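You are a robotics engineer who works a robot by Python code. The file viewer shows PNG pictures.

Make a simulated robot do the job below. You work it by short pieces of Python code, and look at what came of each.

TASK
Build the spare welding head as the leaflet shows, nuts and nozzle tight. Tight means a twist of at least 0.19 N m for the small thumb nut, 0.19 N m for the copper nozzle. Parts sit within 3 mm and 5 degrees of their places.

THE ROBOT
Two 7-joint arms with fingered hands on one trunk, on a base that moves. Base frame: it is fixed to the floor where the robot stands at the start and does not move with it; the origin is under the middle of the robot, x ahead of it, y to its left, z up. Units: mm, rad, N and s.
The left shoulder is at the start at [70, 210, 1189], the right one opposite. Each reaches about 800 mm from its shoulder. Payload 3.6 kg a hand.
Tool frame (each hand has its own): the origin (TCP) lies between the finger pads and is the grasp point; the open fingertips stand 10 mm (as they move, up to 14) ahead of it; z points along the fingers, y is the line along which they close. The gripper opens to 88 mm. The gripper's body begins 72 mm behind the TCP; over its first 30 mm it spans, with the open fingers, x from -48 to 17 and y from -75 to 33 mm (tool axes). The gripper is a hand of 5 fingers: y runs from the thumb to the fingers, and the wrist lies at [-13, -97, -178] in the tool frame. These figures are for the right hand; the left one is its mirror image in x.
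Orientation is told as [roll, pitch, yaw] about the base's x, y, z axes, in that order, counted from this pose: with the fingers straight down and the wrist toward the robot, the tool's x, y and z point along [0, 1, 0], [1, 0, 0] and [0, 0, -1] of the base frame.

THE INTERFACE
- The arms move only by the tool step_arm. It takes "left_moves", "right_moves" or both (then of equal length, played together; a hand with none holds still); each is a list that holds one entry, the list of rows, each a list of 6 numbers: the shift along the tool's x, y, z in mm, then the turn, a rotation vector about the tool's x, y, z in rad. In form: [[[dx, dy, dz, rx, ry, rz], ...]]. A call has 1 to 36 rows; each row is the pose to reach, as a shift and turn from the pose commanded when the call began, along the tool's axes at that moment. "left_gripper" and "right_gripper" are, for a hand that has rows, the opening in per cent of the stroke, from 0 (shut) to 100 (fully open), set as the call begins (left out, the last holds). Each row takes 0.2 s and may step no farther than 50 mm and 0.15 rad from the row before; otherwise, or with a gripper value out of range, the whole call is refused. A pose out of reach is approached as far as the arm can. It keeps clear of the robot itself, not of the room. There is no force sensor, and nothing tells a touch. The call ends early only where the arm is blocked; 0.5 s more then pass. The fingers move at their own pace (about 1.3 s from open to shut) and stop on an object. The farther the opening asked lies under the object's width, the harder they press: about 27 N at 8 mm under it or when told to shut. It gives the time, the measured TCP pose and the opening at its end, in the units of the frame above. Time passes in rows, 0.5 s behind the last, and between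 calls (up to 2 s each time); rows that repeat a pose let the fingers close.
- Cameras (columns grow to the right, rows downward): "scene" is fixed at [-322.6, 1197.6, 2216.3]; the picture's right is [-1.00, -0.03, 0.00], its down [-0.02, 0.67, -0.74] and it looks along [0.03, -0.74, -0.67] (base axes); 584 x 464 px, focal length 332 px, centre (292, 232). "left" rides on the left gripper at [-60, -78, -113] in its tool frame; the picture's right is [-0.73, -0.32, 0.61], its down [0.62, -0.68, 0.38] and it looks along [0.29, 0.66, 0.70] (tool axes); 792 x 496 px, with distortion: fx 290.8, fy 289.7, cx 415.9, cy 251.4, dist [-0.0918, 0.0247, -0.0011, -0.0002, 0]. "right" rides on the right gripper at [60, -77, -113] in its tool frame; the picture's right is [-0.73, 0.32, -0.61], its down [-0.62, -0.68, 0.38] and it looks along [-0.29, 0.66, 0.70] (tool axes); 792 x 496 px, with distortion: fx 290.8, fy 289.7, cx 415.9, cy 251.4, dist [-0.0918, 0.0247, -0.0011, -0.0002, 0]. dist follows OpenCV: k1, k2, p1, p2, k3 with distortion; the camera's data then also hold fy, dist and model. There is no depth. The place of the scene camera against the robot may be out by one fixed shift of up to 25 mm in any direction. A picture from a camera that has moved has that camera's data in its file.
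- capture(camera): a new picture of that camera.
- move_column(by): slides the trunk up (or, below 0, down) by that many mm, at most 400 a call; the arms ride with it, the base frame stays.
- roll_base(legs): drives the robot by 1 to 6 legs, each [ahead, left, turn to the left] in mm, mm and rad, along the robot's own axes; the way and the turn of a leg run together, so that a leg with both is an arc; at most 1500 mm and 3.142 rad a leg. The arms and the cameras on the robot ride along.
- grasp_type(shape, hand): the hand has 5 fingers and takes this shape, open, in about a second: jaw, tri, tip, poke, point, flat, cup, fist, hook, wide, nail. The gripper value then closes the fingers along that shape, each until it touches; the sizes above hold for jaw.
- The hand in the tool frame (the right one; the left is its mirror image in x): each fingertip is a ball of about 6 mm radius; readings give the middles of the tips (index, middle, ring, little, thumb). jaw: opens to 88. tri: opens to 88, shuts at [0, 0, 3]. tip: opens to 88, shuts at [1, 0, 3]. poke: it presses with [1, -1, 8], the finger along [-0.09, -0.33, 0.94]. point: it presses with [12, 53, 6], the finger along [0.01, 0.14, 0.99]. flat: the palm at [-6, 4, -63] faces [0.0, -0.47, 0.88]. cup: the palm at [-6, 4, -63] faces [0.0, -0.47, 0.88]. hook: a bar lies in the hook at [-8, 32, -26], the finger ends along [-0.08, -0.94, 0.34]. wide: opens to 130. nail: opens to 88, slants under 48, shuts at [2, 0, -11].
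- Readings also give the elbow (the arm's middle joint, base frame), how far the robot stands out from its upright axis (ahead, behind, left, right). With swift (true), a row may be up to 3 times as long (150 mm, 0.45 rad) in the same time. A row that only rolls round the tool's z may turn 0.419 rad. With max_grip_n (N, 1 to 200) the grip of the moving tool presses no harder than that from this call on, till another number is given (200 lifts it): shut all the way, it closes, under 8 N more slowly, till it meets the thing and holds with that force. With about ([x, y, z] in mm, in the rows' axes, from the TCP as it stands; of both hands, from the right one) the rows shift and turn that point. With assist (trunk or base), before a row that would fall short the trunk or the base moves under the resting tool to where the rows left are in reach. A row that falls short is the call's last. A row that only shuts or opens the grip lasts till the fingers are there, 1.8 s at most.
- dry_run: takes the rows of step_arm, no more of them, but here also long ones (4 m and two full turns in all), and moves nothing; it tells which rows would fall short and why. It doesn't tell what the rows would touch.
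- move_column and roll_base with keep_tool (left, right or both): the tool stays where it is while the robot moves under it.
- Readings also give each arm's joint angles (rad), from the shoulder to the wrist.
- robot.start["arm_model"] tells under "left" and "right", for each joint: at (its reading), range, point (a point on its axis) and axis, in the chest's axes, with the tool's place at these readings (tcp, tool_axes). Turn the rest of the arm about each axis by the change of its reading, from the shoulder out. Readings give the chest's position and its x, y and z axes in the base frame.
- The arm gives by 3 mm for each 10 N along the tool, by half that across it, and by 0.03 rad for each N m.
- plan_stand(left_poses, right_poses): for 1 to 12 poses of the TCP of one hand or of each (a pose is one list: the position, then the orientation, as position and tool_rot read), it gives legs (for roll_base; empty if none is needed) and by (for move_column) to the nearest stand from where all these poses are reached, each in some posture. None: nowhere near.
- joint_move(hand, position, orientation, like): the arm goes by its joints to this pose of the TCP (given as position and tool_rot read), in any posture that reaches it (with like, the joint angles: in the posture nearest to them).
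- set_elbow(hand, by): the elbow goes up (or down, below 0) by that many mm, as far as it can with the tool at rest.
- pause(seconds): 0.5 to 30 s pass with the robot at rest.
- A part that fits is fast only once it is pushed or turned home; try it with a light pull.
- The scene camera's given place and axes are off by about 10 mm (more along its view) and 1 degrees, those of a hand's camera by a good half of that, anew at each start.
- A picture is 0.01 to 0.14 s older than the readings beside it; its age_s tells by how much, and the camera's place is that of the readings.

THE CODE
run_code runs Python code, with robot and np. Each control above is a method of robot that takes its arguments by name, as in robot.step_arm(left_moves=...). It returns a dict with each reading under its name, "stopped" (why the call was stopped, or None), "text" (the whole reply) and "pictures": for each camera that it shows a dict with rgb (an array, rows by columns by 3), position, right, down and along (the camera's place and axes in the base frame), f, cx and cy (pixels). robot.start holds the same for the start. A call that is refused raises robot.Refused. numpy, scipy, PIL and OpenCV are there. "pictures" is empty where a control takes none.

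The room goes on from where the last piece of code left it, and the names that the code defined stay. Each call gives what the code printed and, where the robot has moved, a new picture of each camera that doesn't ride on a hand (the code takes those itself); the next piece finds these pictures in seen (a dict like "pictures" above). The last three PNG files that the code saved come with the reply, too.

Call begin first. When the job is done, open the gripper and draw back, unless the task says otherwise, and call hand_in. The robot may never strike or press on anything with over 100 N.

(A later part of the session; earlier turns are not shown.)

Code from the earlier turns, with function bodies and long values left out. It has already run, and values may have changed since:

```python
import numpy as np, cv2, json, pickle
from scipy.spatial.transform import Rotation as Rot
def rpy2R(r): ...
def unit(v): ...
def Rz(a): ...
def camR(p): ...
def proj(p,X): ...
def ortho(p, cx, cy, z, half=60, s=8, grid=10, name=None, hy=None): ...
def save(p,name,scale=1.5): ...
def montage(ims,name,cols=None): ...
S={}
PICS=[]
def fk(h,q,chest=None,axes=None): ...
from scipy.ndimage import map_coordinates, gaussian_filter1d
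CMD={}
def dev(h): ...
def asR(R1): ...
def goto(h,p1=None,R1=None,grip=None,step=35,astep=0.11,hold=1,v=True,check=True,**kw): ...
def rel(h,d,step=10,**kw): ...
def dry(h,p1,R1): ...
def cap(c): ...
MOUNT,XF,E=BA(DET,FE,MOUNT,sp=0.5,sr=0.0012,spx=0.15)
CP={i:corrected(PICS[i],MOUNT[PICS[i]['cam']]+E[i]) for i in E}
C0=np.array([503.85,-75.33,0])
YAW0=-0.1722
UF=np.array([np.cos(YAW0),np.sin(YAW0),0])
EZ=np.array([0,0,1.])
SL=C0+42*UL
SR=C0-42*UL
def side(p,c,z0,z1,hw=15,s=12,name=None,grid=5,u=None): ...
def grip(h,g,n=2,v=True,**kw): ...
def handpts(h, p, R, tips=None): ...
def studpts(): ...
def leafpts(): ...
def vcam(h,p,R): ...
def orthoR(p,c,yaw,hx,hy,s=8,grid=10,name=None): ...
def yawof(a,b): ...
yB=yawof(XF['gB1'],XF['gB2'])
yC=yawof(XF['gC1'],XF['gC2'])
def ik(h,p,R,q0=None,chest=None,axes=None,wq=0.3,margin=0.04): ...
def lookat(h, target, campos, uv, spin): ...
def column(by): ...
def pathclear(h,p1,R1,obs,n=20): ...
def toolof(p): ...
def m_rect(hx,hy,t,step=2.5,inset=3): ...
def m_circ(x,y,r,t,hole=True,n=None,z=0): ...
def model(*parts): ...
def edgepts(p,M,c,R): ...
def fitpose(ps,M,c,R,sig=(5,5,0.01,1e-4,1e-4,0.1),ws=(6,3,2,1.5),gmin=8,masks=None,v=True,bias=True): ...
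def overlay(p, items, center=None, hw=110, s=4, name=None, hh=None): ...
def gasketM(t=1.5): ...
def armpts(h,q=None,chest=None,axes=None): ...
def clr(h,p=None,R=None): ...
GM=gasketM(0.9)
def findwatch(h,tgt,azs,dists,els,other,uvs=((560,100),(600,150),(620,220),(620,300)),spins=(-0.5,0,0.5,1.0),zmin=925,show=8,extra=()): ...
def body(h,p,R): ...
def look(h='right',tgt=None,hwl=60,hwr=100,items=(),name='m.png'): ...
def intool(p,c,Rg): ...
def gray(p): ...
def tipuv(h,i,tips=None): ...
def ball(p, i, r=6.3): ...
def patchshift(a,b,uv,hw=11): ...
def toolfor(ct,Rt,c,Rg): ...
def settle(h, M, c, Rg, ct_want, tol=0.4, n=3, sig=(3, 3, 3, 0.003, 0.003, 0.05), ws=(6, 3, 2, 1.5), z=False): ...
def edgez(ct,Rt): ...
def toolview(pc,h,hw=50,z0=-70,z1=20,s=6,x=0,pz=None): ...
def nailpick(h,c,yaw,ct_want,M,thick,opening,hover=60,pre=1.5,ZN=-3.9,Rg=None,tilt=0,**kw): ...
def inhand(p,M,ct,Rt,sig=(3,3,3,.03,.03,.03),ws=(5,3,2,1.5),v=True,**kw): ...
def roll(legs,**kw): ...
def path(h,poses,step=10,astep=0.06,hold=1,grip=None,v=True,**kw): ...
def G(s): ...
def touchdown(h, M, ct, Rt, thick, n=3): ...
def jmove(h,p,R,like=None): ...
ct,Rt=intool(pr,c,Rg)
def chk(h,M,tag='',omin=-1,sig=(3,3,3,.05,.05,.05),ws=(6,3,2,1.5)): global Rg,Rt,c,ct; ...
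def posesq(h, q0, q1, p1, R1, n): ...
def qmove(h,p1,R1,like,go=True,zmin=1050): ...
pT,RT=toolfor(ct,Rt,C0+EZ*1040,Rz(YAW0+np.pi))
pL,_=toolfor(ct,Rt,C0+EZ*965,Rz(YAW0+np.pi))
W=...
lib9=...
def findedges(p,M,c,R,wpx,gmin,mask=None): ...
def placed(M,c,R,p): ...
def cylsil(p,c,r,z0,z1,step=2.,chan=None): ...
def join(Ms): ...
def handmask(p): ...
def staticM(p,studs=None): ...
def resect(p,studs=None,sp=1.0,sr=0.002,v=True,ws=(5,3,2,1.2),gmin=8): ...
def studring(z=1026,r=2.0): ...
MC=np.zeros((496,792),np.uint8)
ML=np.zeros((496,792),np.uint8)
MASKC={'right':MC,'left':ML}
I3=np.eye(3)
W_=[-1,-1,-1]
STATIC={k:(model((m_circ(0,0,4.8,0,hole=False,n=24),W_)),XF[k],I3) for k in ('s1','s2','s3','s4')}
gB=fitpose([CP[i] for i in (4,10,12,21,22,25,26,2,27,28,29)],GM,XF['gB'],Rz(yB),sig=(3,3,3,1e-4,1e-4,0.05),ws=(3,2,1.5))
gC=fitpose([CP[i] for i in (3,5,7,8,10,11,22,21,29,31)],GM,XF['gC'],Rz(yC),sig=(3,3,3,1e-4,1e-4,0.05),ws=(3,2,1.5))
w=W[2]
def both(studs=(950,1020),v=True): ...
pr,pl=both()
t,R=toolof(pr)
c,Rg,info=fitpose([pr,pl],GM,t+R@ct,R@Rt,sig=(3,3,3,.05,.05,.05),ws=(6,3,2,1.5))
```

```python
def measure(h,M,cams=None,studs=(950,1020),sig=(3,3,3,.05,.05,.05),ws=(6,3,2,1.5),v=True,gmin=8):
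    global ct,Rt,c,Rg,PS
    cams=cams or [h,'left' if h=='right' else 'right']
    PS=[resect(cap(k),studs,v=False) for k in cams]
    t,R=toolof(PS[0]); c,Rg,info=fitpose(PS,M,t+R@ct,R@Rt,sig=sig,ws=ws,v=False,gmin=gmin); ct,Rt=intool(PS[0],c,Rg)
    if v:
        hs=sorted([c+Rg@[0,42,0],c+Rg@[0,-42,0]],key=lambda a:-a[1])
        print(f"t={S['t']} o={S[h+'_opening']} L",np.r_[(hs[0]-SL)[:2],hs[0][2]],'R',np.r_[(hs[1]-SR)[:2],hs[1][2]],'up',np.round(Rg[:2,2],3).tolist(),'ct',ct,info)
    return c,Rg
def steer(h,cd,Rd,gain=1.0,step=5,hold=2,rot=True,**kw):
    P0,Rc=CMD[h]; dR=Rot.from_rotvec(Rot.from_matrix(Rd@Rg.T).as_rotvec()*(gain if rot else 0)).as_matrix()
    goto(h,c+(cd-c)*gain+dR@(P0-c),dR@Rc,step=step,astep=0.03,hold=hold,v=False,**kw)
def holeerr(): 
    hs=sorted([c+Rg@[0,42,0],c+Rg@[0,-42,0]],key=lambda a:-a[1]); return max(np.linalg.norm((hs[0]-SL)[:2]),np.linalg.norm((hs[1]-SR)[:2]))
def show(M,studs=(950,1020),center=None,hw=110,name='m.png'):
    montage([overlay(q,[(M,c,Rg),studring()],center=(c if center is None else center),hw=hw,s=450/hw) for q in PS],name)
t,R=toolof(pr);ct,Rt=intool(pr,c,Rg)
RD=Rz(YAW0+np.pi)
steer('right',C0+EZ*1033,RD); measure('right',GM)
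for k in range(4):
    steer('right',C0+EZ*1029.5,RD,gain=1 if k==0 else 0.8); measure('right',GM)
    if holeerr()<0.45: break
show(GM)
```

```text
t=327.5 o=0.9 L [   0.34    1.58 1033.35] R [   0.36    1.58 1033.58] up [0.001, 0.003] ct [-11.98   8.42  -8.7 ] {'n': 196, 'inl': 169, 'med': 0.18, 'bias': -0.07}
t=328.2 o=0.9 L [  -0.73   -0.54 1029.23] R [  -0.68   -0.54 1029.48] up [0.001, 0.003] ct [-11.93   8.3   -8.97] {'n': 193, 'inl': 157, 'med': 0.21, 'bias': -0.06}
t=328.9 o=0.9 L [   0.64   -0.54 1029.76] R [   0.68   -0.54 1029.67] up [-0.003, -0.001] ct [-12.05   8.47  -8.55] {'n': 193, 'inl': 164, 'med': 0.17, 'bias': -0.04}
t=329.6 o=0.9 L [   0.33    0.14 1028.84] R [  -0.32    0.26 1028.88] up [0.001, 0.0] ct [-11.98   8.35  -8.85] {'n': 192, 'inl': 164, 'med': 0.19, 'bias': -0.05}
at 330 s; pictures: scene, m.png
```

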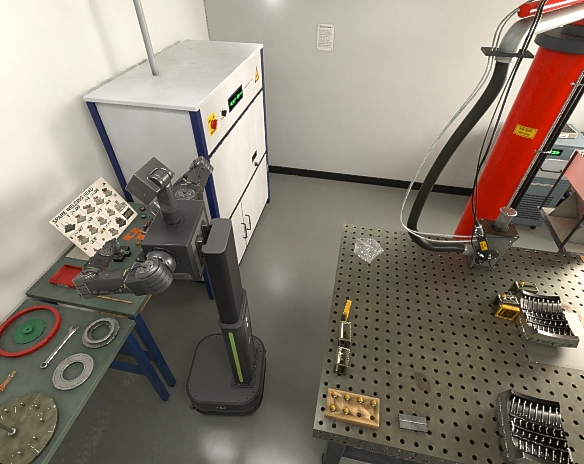

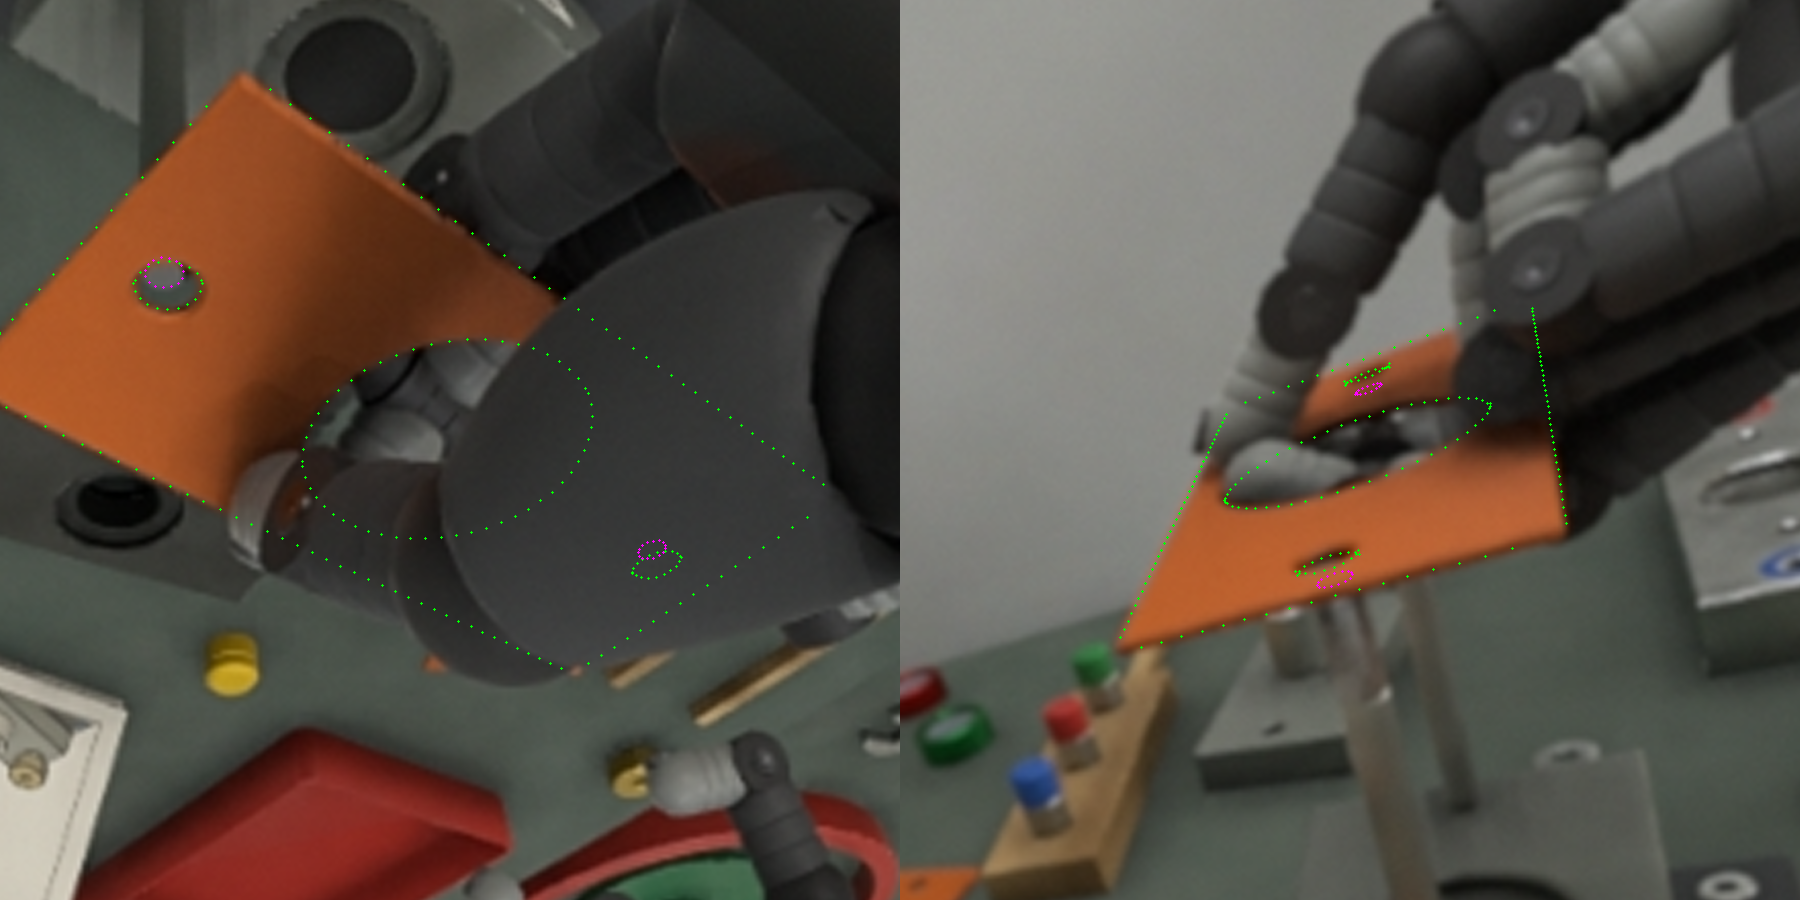

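```python
rel('right',[0,0,-8],step=1.5,hold=1,v=False); measure('right',GM,studs=(950,1005)); show(GM)
```

```text
t=331.1 o=0.9 L [   0.4    -0.46 1022.3 ] R [  -0.17   -0.36 1022.06] up [-0.005, -0.002] ct [-12.14   8.55  -8.55] {'n': 198, 'inl': 151, 'med': 0.18, 'bias': 0.12}
at 331 s; pictures: scene, m.png
```

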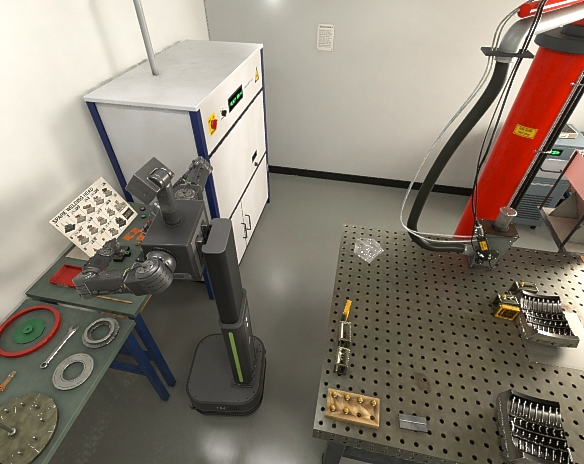

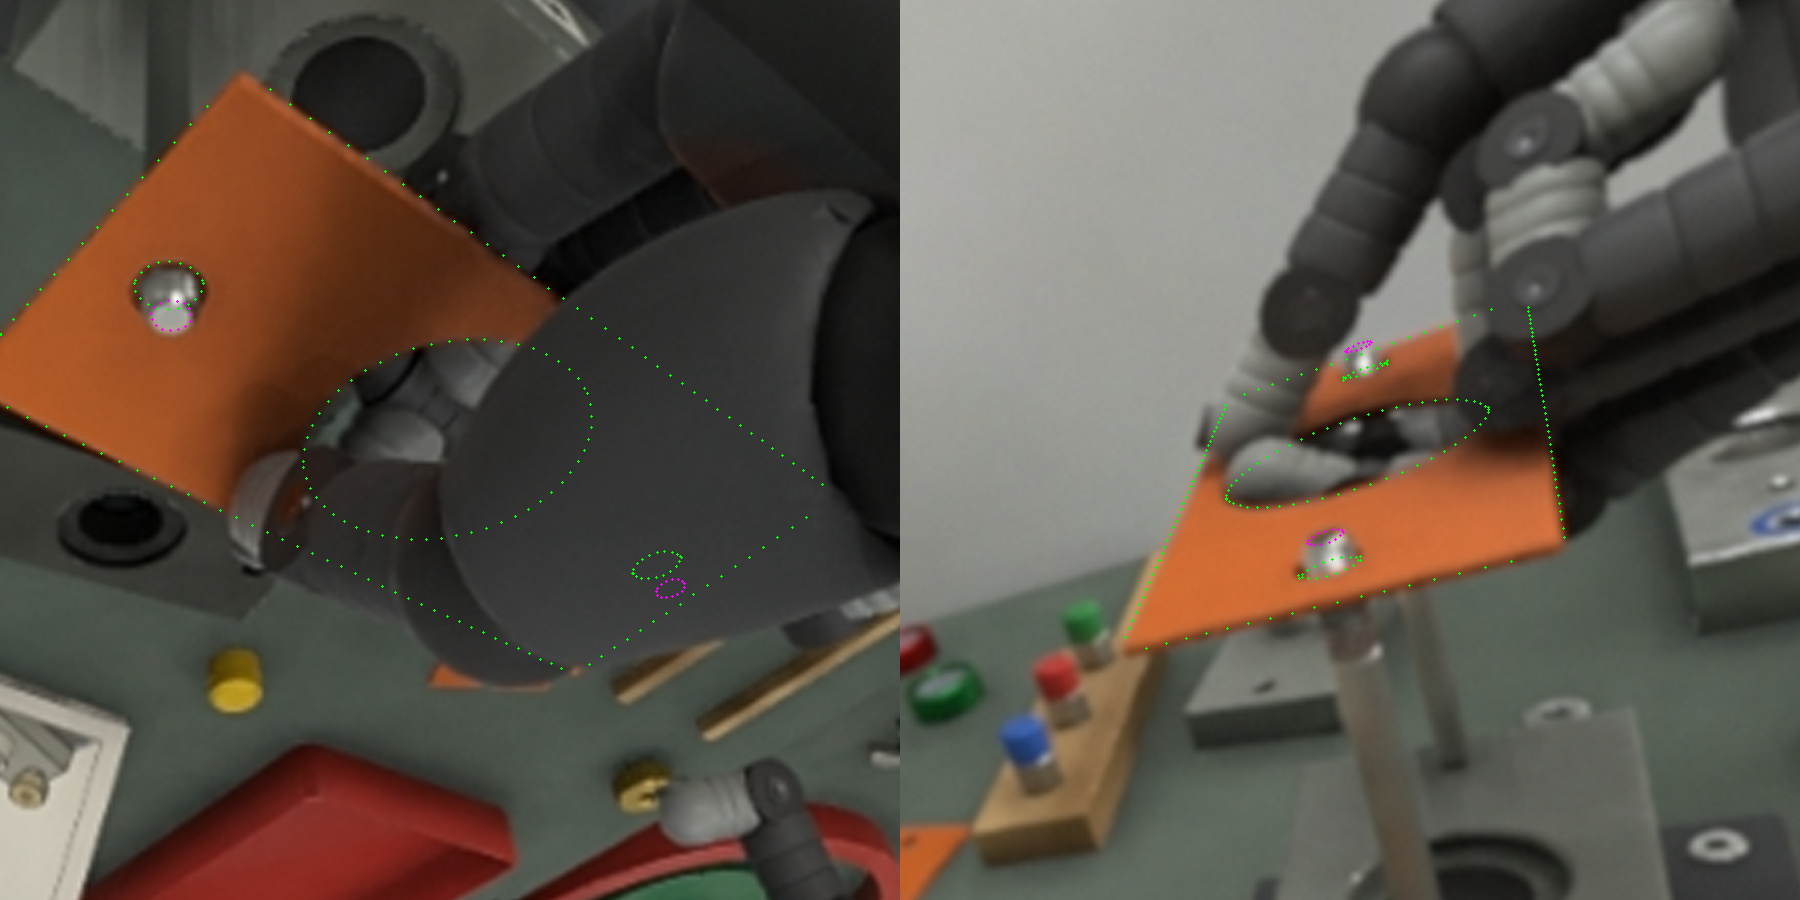

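```python
for dz in (16,16,12,8):
    rel('right',[0,0,-dz],step=4,hold=1,v=False); measure('right',GM,studs=(1010,1020)); print(np.round(dev('right')[0],1))
show(GM,hw=130)
```

```text
t=332.3 o=0.9 L [   0.21   -0.3  1006.07] R [  -0.39   -0.19 1005.71] up [-0.007, -0.003] ct [-11.95   8.1   -9.09] {'n': 184, 'inl': 157, 'med': 0.15, 'bias': -0.03}
[-0.6 -1.1  1.7]
t=333.5 o=0.9 L [  0.11   0.3  989.48] R [ -0.14   0.34 989.57] up [-0.003, 0.002] ct [-11.91   8.39  -8.75] {'n': 183, 'inl': 164, 'med': 0.14, 'bias': -0.04}
[ 1.   0.1 -0.3]
t=334.5 o=0.9 L [  0.26   0.12 976.9 ] R [ -0.17   0.19 976.63] up [-0.007, -0.002] ct [-11.94   8.19  -8.71] {'n': 185, 'inl': 152, 'med': 0.2, 'bias': 0.01}
[ 0.3 -0.5 -0.2]
t=335.3 o=0.8 L [ -0.25   0.05 970.08] R [ -0.45   0.09 970.03] up [-0.007, 0.001] ct [-11.98   8.59  -8.41] {'n': 182, 'inl': 162, 'med': 0.11, 'bias': 0.02}
[-1.  -0.7  0.9]
at 335 s; pictures: scene, m.png
```

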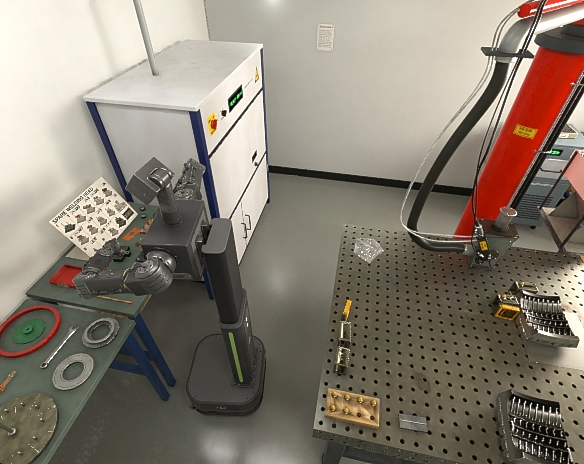

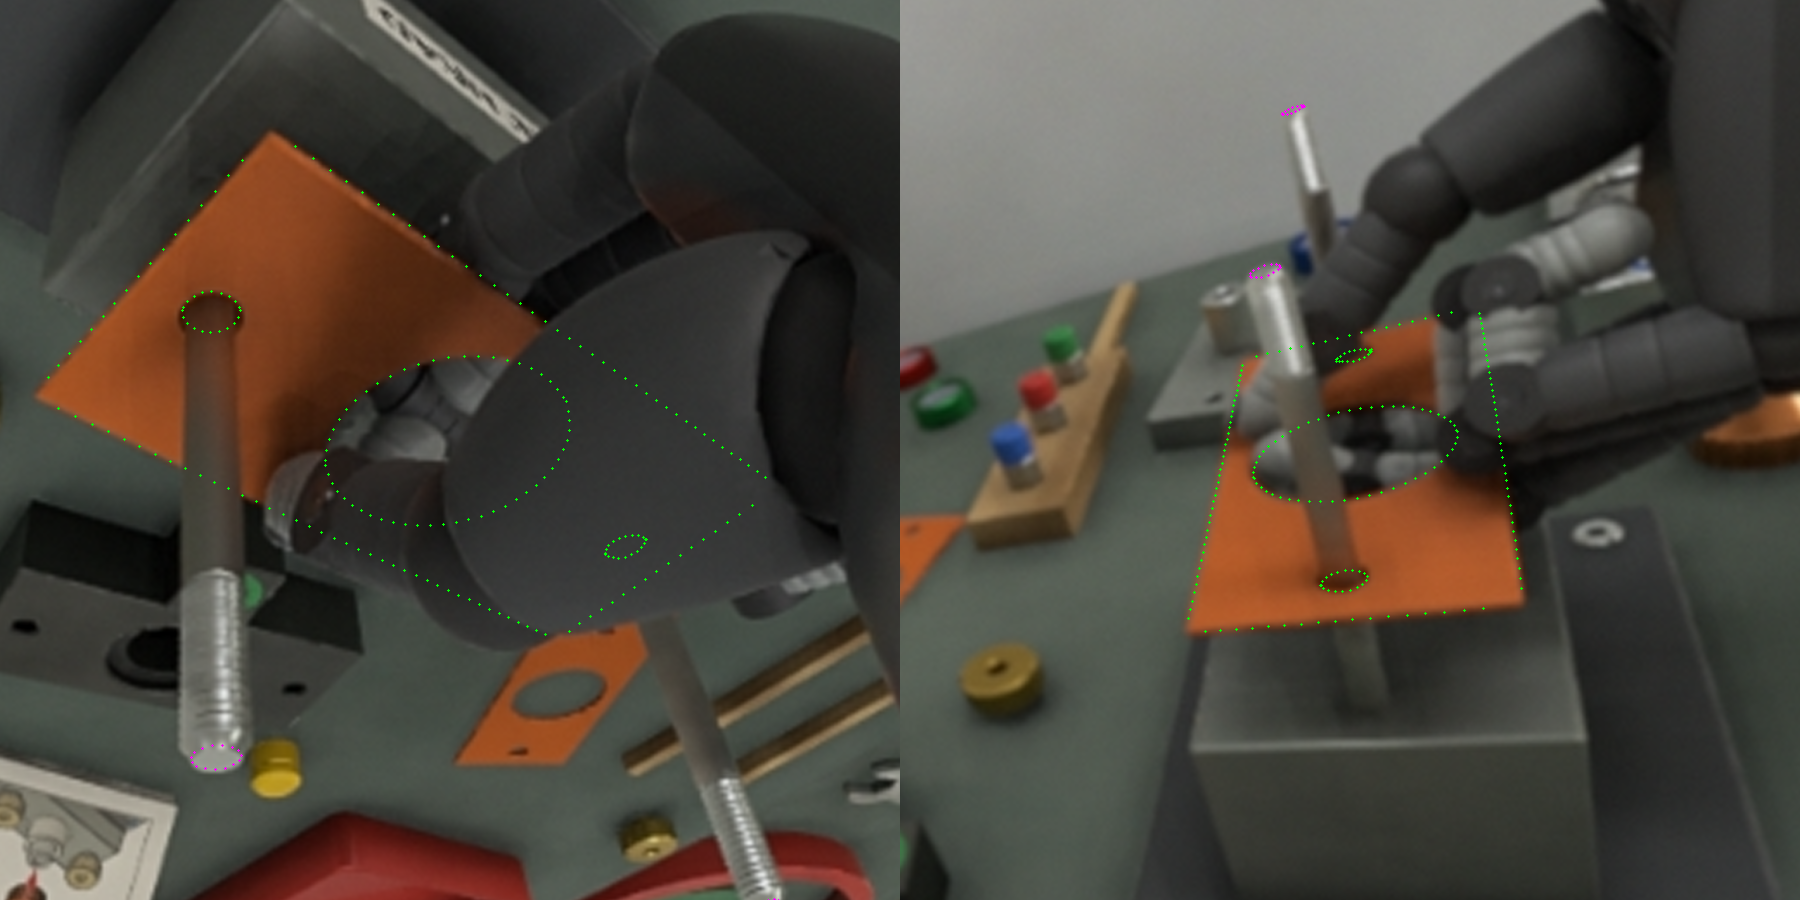

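```python
print(dry('right',CMD['right'][0]-80*UF,CMD['right'][1])[:150])
grip('right',14/0.88,n=3)
ims=[]
def snap(center,hw=110,cams=('left',)):
    return [overlay(cap(k),[],center=center,hw=hw,s=300/hw) for k in cams]
ims+=snap(C0+EZ*965)
for k in range(4):
    rel('right',-UF*(14 if k<3 else 25),step=5,hold=1,v=False); print(np.round(dev('right')[0],1)); ims+=snap(C0+EZ*965)
ims+=snap(C0+EZ*955,cams=('right',))
montage(ims,'m.png',3)
```

```text
every row is in reach
right fingertips at the last pose, as now bent (base frame): [[434.0, -80.0, 963.0], [437.0, -66.0, 968.0], [388.0, -50.0, 1001.
open 15.4 [[7.5, 11.5, 3.2], [-8.2, 12.6, 2.6], [-20.9, -6.1, -46.6], [-29.9, -7.2, -52.6], [0.2, -12.7, 2.3]] dev [-1.3 -0.7  0.9]
[-1.2 -0.6  0.7]
[-0.1 -1.1  0.2]
[ 0.4 -1.2  1. ]
[ 1.  -0.7  1. ]
at 342 s; pictures: scene, m.png
```

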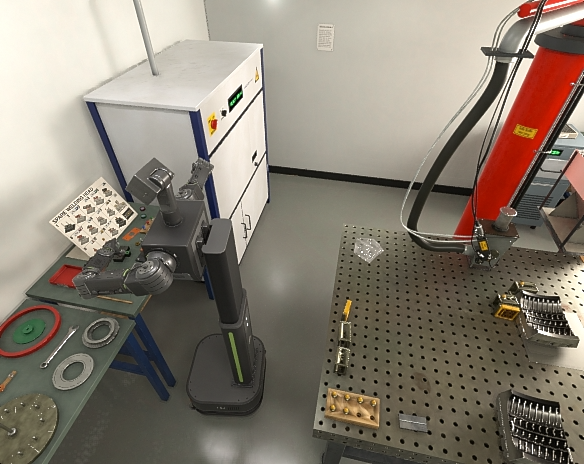

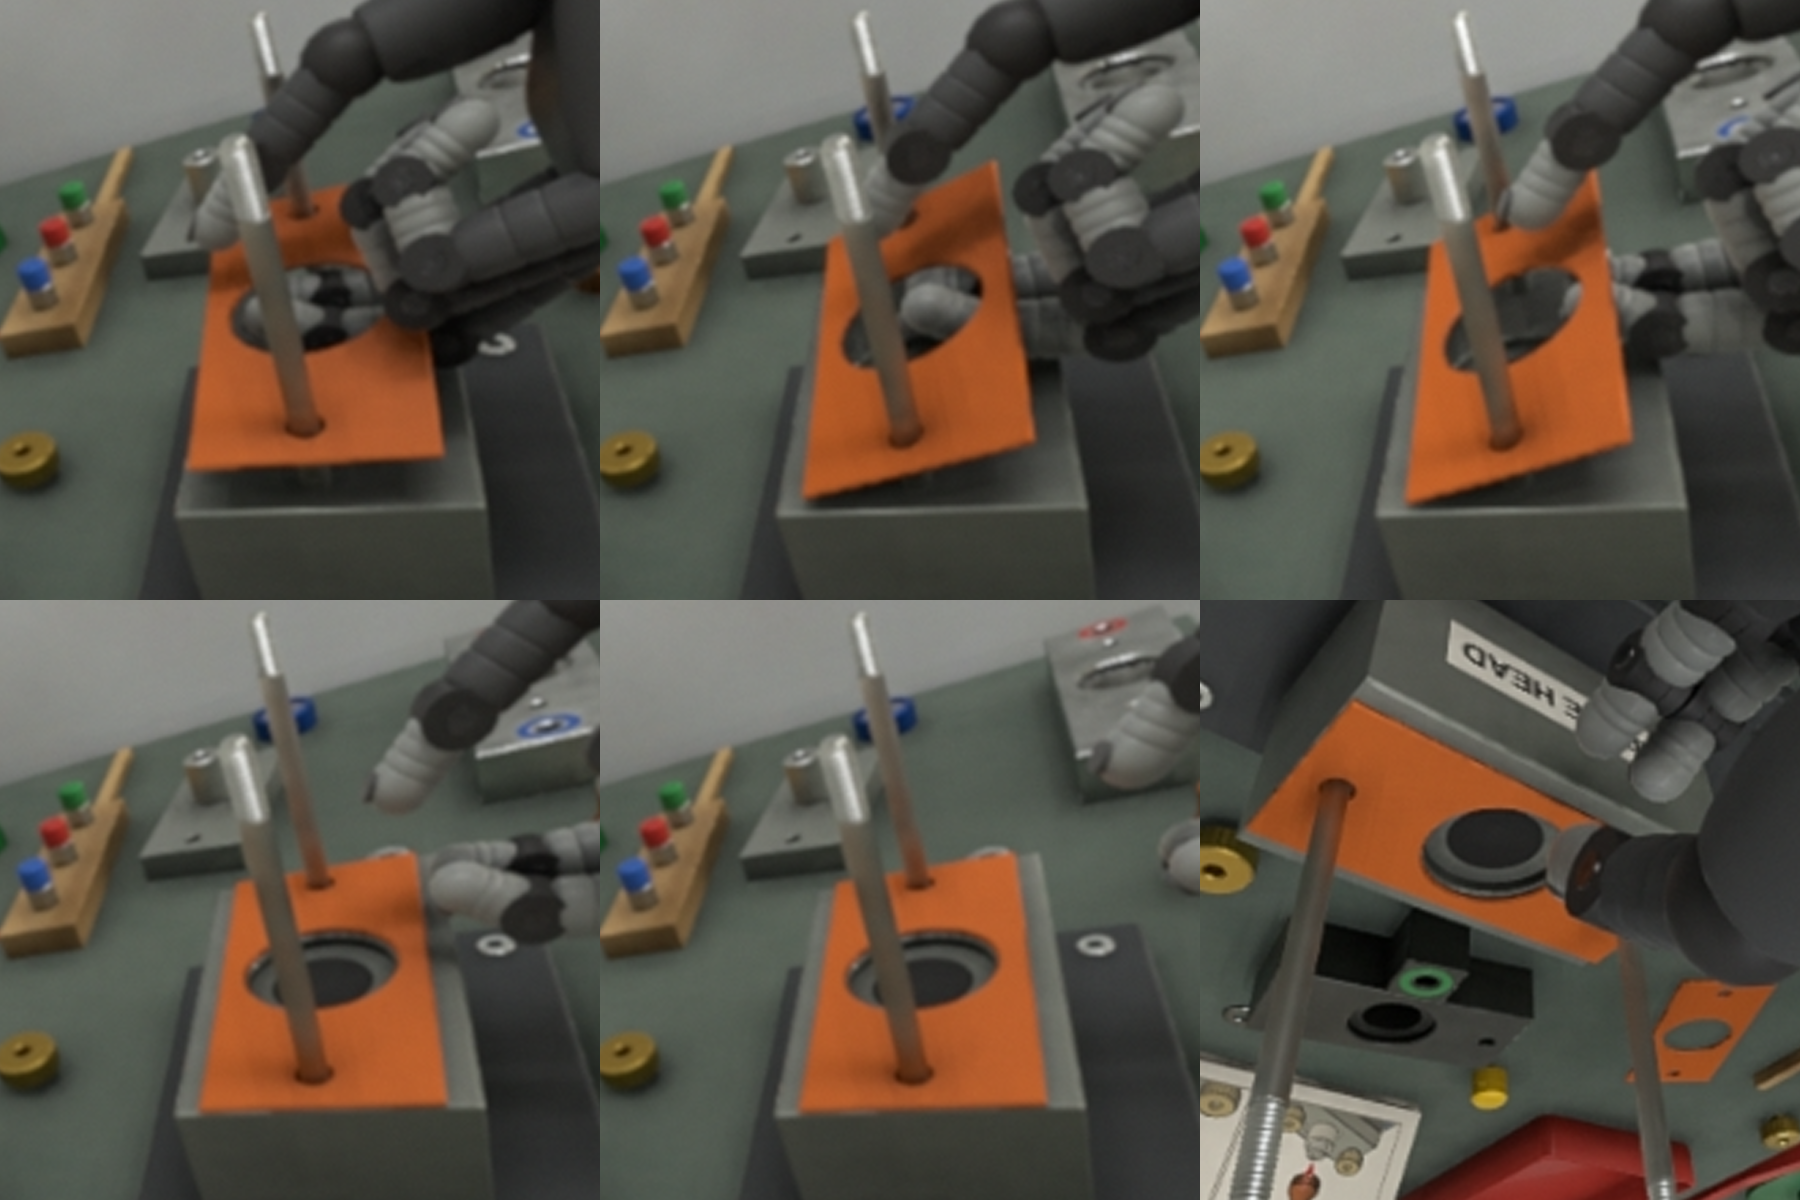

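```python
P_,R_=CMD['right']
goto('right',P_+[-5,-40,60],step=20,v=False)
goto('right',P_+[20,-130,150],step=25);print(clr('right'))
qmove('right',[480,-230,1120],[0,0,-0.3],[1.2,1.5,-1.4,2.0,1.2,-0.7,0.7])
ims=[]
for nm,ii in (('lb',(8,9,25,24)),('lg',(6,7,8,5)),('lr',(6,7,5,22))):
    for i in ii: ims.append(side(CP[i],XF[nm],860,915,hw=22,s=9))
montage(ims,'m.png',4)
montage([ortho(CP[i],*XF[nm][:2],892.3,half=22,s=9,grid=5) for nm,i in (('lb',8),('lb',25),('lg',6),('lr',6))],'m2.png')
```

```text
t=345 r p=[466.6, -206.6, 1119.4] r=[-0.545, 1.101, 2.443] dev=[-0.1, -0.3, -1.1] [1, 1, -2] open=15.1 q=[0.99, 2.04, -1.45, 2.21, 1.53, -0.53, -2.68] cab=214
{'arm_stud': 204, 'hand_stud': 105, 'leaf': 338, 'other': 236, 'cab': 144}
rows 28 lowest 1088 q1 [ 1.19  1.9  -1.46  2.09  1.12 -0.76  0.73] xy range [ 453.05 -240.76 1107.41] [ 480.  -210.8 1120. ]
t=348 r p=[453.8, -242.1, 1107.7] r=[-0.621, 0.417, 0.977] dev=[0.3, -1.3, -0.3] [5, -2, -3] open=15.1 q=[1.05, 1.98, -1.42, 2.15, 1.33, -0.63, -0.97] cab=210
t=352 r p=[481.1, -230.6, 1120.4] r=[-0.003, 0.001, -0.296] dev=[1.1, -0.6, 0.4] [-3, 2, 4] open=15.1 q=[1.26, 1.91, -1.5, 2.1, 1.12, -0.78, 0.71] cab=206
at 352 s; pictures: scene, m.png, m2.png
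```

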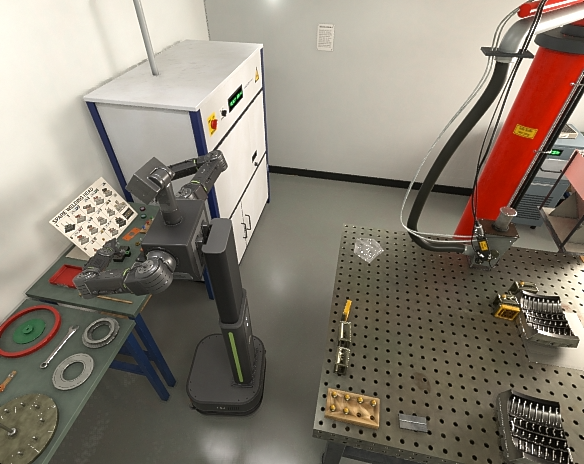

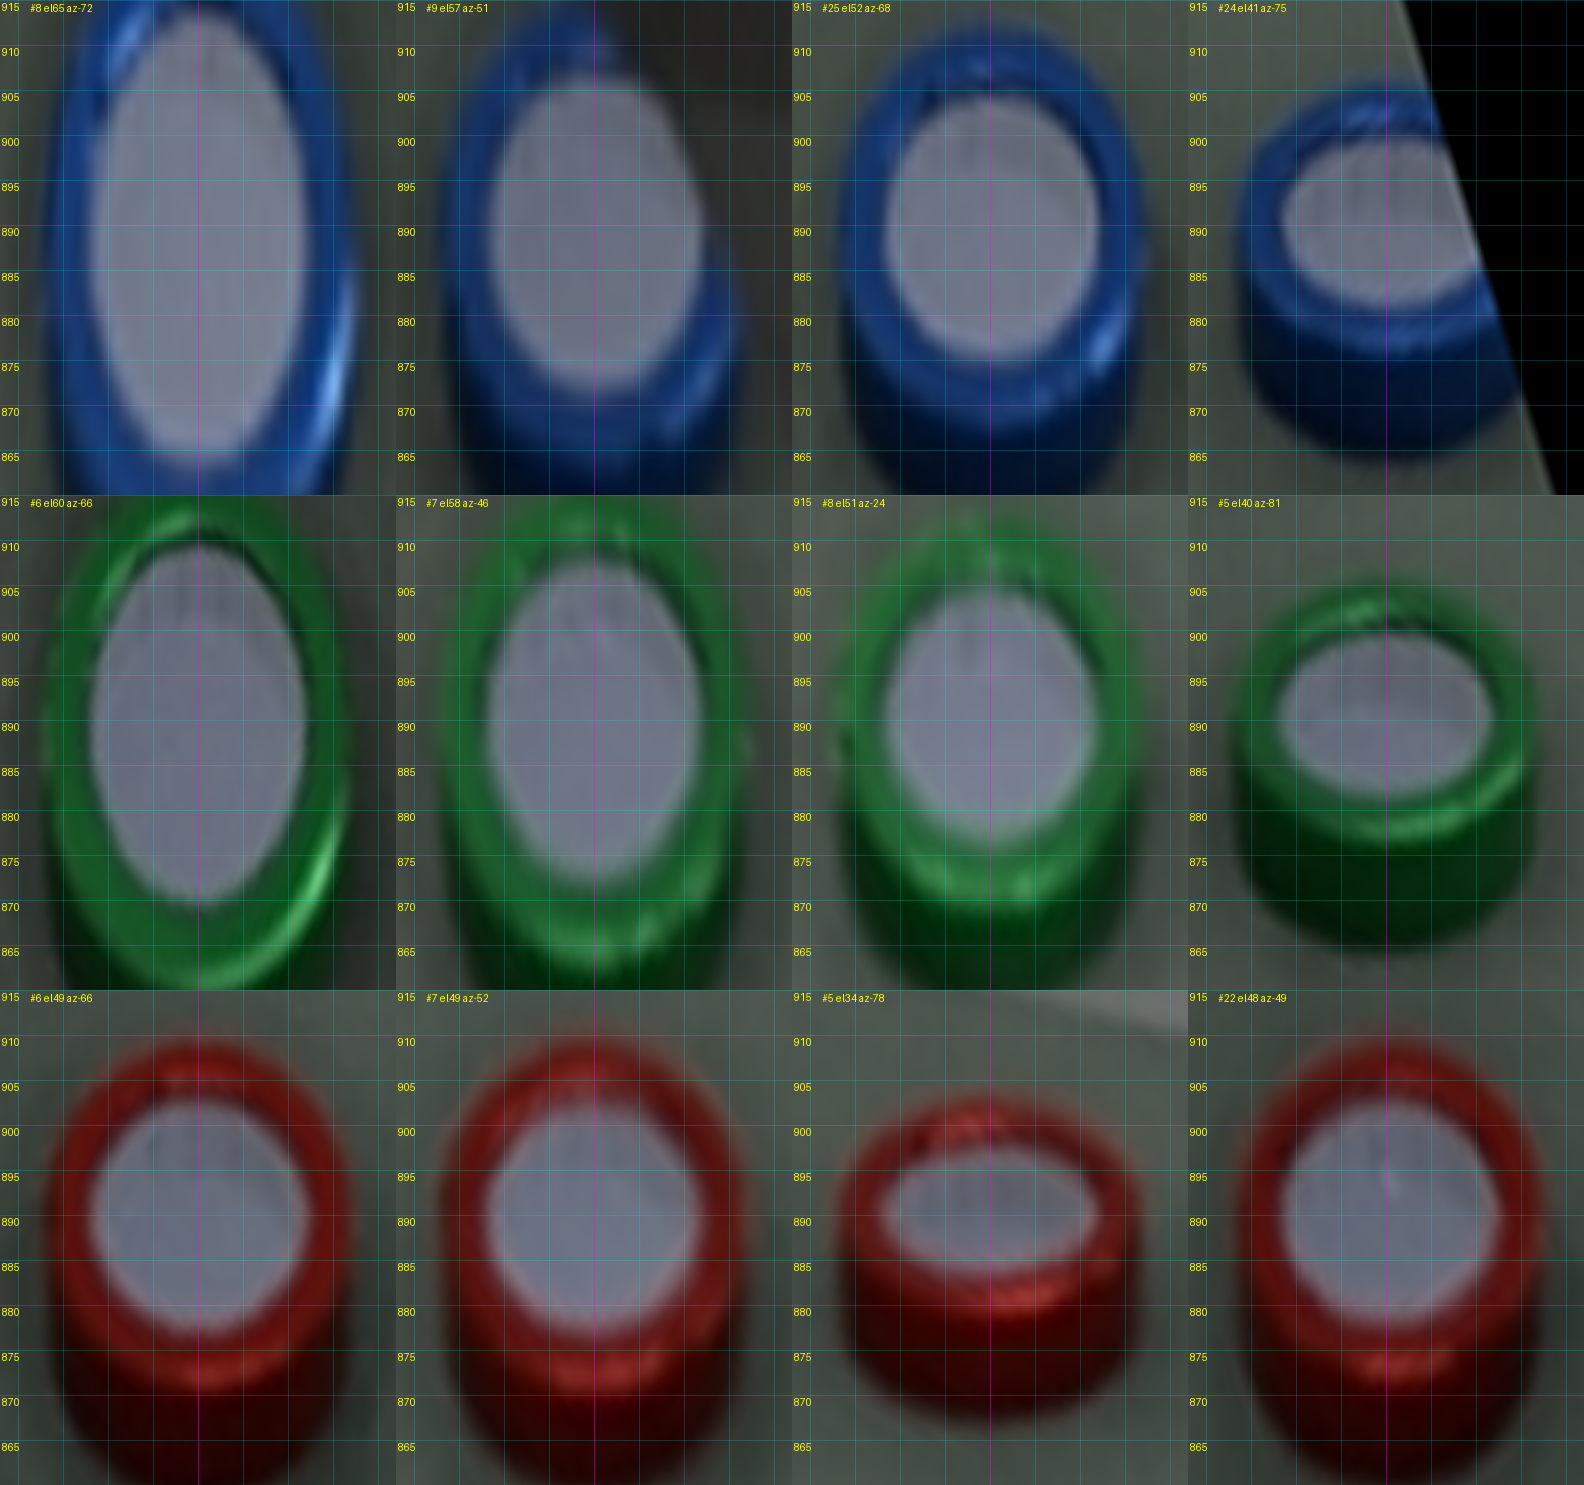

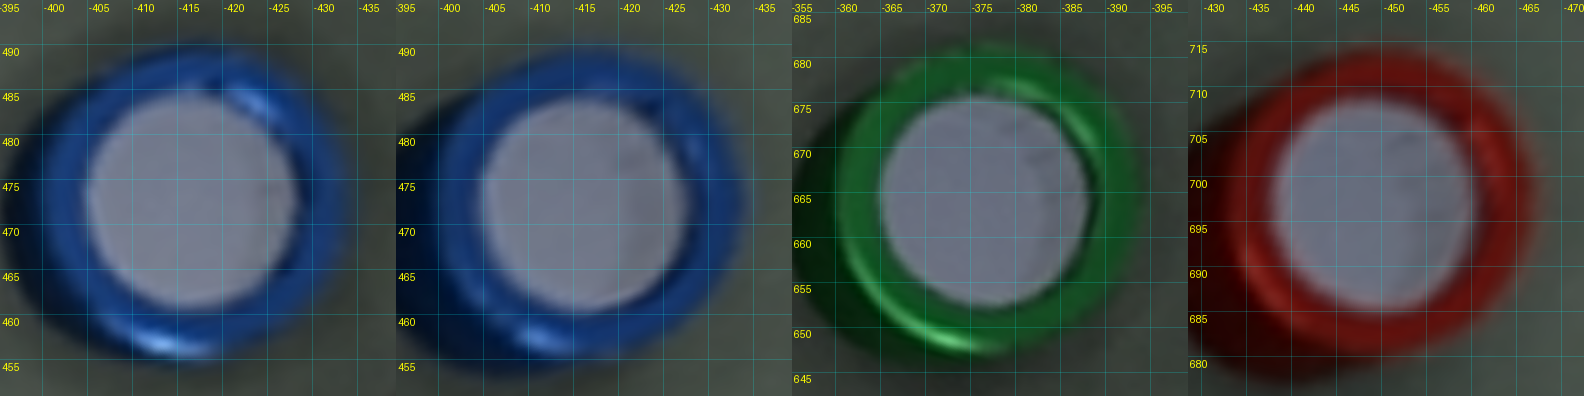

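```python
def lensM(col):
    ci={'b':[1,1,0],'g':[1,0.5,1],'r':[0,1,1]}[col]; co={'b':[1,1,-1],'g':[1,-0.5,1],'r':[-0.6,1,1]}[col]
    return model((m_circ(0,0,12,1.8,n=60),ci),(m_circ(0,0,16.9,12,hole=False,n=60),co))
LB=lensM('b')
lb=fitpose([CP[i] for i in (1,8,9,22,24,25)],LB,np.r_[XF['lb'][:2],892],I3,sig=(3,3,3,1e-4,1e-4,1e-4),ws=(3,2,1.5))[0]
lg=fitpose([CP[i] for i in (1,3,5,6,7,8)],lensM('g'),np.r_[XF['lg'][:2],892],I3,sig=(3,3,3,1e-4,1e-4,1e-4),ws=(3,2,1.5))[0]
lr=fitpose([CP[i] for i in (1,3,5,6,7,8,22)],lensM('r'),np.r_[XF['lr'][:2],892],I3,sig=(3,3,3,1e-4,1e-4,1e-4),ws=(3,2,1.5))[0]
R=rpy2R([0,0,-0.6]); pk=lb.copy()
print(clr('right',pk,R))
goto('right',[475,-380,1020],R,grip=50/0.88);print(clr('right'))
goto('right',pk+EZ*60,R,step=25);print(clr('right'))
p=cap('right');save(p,'right.png')
c,Rg,info=fitpose(p,LB,lb,I3,sig=(3,3,1,1e-4,1e-4,1e-4))
```

```text
fit [ 472.76 -417.1   891.73] rpy [-0.0, -0.0, 0.0] d [-0.22  0.2  -0.27] {'n': 536, 'inl': 529, 'med': 0.12, 'bias': 0.05}
fit [ 664.48 -377.27  891.69] rpy [-0.0, 0.0, -0.0] d [ 0.14 -0.09 -0.31] {'n': 719, 'inl': 690, 'med': 0.13, 'bias': 0.1}
fit [ 697.6  -450.38  891.61] rpy [-0.0, -0.0, 0.0] d [-0.06  0.11 -0.39] {'n': 840, 'inl': 824, 'med': 0.12, 'bias': -0.01}
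{'arm_stud': 225, 'hand_stud': 186, 'leaf': 196, 'other': 346, 'cab': 38, 'ik': 0.0, 'q': [1.23, 1.29, -2.42, 0.96, 0.98, 0.09, 1.34]}
t=353 r p=[476.1, -382.0, 1020.6] r=[-0.003, 0.002, -0.594] dev=[1.1, -2.0, 0.6] [-1, 3, 6] open=49.3 q=[1.13, 1.72, -1.7, 1.52, 1.18, -0.45, 0.74] cab=207
{'arm_stud': 229, 'hand_stud': 184, 'leaf': 233, 'other': 321, 'cab': 75}
t=356 r p=[475.0, -418.5, 952.6] r=[-0.005, 0.002, -0.594] dev=[2.2, -1.4, 0.9] [-3, 4, 6] open=49.3 q=[1.0, 1.53, -1.8, 1.18, 1.54, -0.2, 0.46] cab=219
{'arm_stud': 238, 'hand_stud': 191, 'leaf': 206, 'other': 344, 'cab': 38}
fit [ 472.91 -417.08  892.13] rpy [0.0, 0.0, -0.0] d [0.15 0.02 0.4 ] {'n': 120, 'inl': 117, 'med': 0.08, 'bias': 0.05}
at 355 s; pictures: scene, right.png
```

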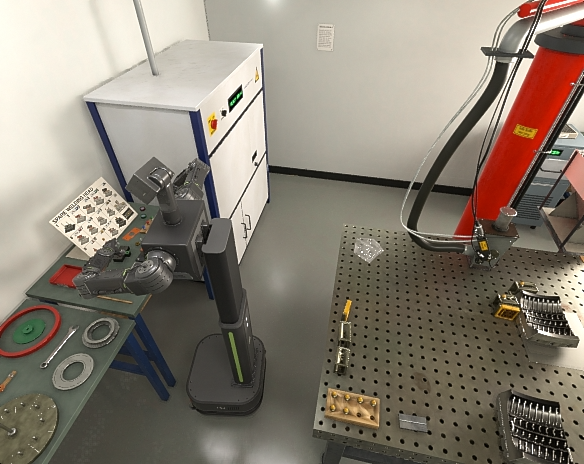

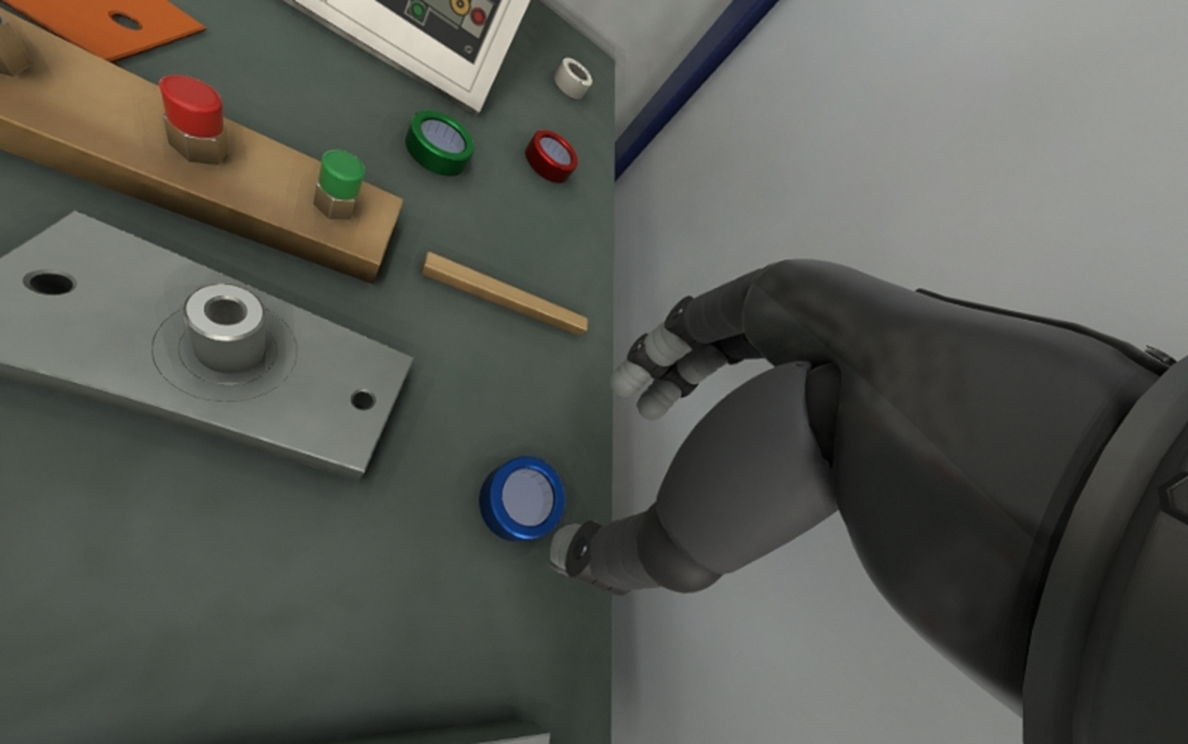

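```python
SIGR=(3,3,2,1e-4,1e-4,1e-4)
def padpick(h,M,c0,Rg0,R,ct_want,force,hover=10,sig=SIGR,tol=0.5,zt=0.5):
    global ct,Rt,c,Rg
    ct_want=np.array(ct_want,float); pk=np.array(c0)-R@ct_want
    goto(h,pk+EZ*hover,R,step=15,hold=2,v=False)
    p,ct,Rt=settle(h,M,c0,Rg0,ct_want,sig=sig,tol=tol)
    assert abs(ct[2]-ct_want[2]-hover)<5
    rel(h,[0,0,-(ct[2]-ct_want[2])],step=4,hold=2,v=False)
    p,ct,Rt=settle(h,M,c0,Rg0,ct_want,sig=sig,tol=tol+0.3,n=2,z=True)
    grip(h,0,n=3,max_grip_n=force)
    return p
padpick('right',LB,lb,I3,R,[0,0.3,0],10)
chk('right',LB,sig=(3,3,3,.03,.03,1e-4))
rel('right',[0,0,12],step=4,v=False);chk('right',LB,sig=(3,3,3,.03,.03,1e-4))
overlay(PICS[-1],[(LB,c,Rg)],hw=90,s=5,name='m.png')
```

```text
settle [-0.28 -0.4   8.15] [-0.    0.   -0.59] {'n': 112, 'inl': 103, 'med': 0.12, 'bias': -0.01}
 settle [ 0.3  -0.63  8.09] [-0.    0.   -0.59] {'n': 112, 'inl': 102, 'med': 0.11, 'bias': -0.0}
 settle [0.64 0.61 9.17] [-0.    0.01 -0.59] {'n': 114, 'inl': 105, 'med': 0.12, 'bias': -0.04}
 settle [ 0.04  0.64 -1.06] [-0.    0.   -0.59] {'n': 102, 'inl': 93, 'med': 0.08, 'bias': -0.0}
 settle [ 0.44  0.67 -0.49] [-0.01  0.   -0.59] {'n': 101, 'inl': 90, 'med': 0.1, 'bias': 0.05}
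open 25.7 [[8.1, 18.7, 2.6], [-6.8, 18.5, 3.0], [-21.5, -6.2, -51.9], [-30.4, -6.0, -57.4], [0.0, -20.8, 2.9]] dev [ 0.4 -0.5 -0. ]
 t=361.9 open=25.7 [ 0.65 -0.61 -0.14] [0.006, 0.005, -0.595] {'n': 106, 'inl': 102, 'med': 0.1, 'bias': -0.06} 
 t=363.8 open=25.7 [ 1.03 -0.69 -0.2 ] [0.01, -0.002, -0.595] {'n': 107, 'inl': 100, 'med': 0.12, 'bias': -0.03}
at 364 s; pictures: scene, m.png
```

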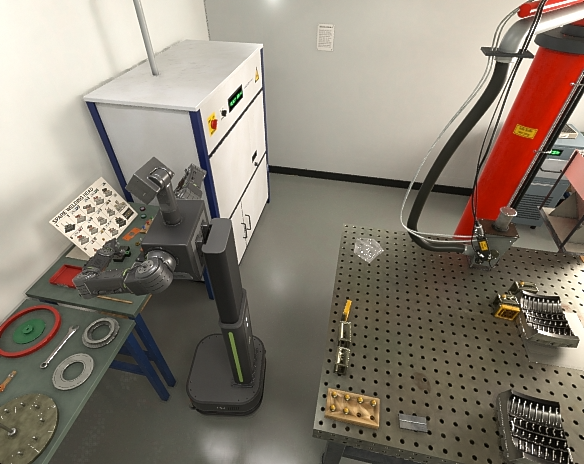

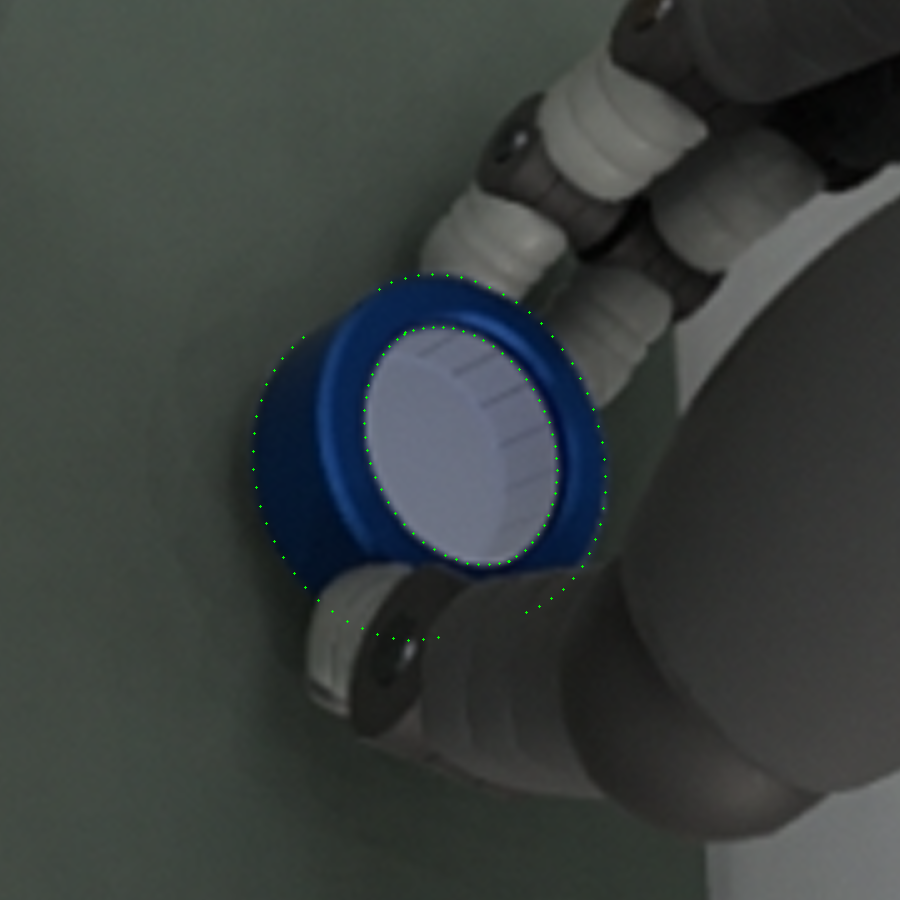

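```python
rel('right',[0,15,50],step=15,v=False,hold=0)
goto('right',[475,-300,1070],[0,0,-0.1],v=False)
RP=rpy2R([0,0,YAW0+0.96])
for z in (1050,1000,970,952): print(z,clr('right',C0+EZ*z,RP))
goto('right',C0+EZ*1065-RP@ct,RP,step=30);print(clr('right'))
pr,pl=both()
g1=fitpose([pr,pl],GM,C0+EZ*943.3,Rz(YAW0),sig=(2,2,2,1e-3,1e-3,.02),ws=(3,2,1.5))
montage([overlay(q,[(GM,*g1[:2])],center=C0+EZ*990,hw=170,s=2.6) for q in (pr,pl)],'m.png')
```

```text
1050 {'arm_stud': 107, 'hand_stud': 22, 'leaf': 270, 'other': 89, 'cab': 141, 'ik': 0.0, 'q': [1.13, 1.6, -1.54, 2.03, 1.73, -0.61, -0.54]}
1000 {'arm_stud': 58, 'hand_stud': 5, 'leaf': 245, 'other': 88, 'cab': 146, 'ik': 0.0, 'q': [1.05, 1.53, -1.6, 1.95, 1.71, -0.48, -0.59]}
970 {'arm_stud': 30, 'hand_stud': 3, 'leaf': 231, 'other': 94, 'cab': 151, 'ik': 0.0, 'q': [1.0, 1.47, -1.63, 1.89, 1.73, -0.41, -0.64]}
952 {'arm_stud': 14, 'hand_stud': 3, 'leaf': 223, 'other': 96, 'cab': 154, 'ik': 0.0, 'q': [0.96, 1.44, -1.63, 1.85, 1.75, -0.37, -0.67]}
t=370 r p=[505.0, -77.1, 1066.9] r=[0.002, -0.001, 0.788] dev=[-0.1, -1.5, 2.1] [2, 1, 0] open=25.4 q=[1.11, 1.62, -1.46, 2.05, 1.75, -0.65, -0.54] cab=214
{'arm_stud': 123, 'hand_stud': 33, 'leaf': 276, 'other': 92, 'cab': 140}
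 resect right [-0.34  1.04 -1.67] [1.15 3.79 0.1 ] {'n': 639, 'inl': 584, 'med': 0.12, 'bias': -0.04}
 resect left [ 0.9   0.07 -0.2 ] [-2.65 -0.15 -0.93] {'n': 489, 'inl': 401, 'med': 0.23, 'bias': 0.06}
fit [503.66 -75.18 943.2 ] rpy [0.0011, 0.0005, -0.1783] d [-0.19  0.15 -0.1 ] {'n': 359, 'inl': 342, 'med': 0.11, 'bias': -0.08}
at 371 s; pictures: scene, m.png
```

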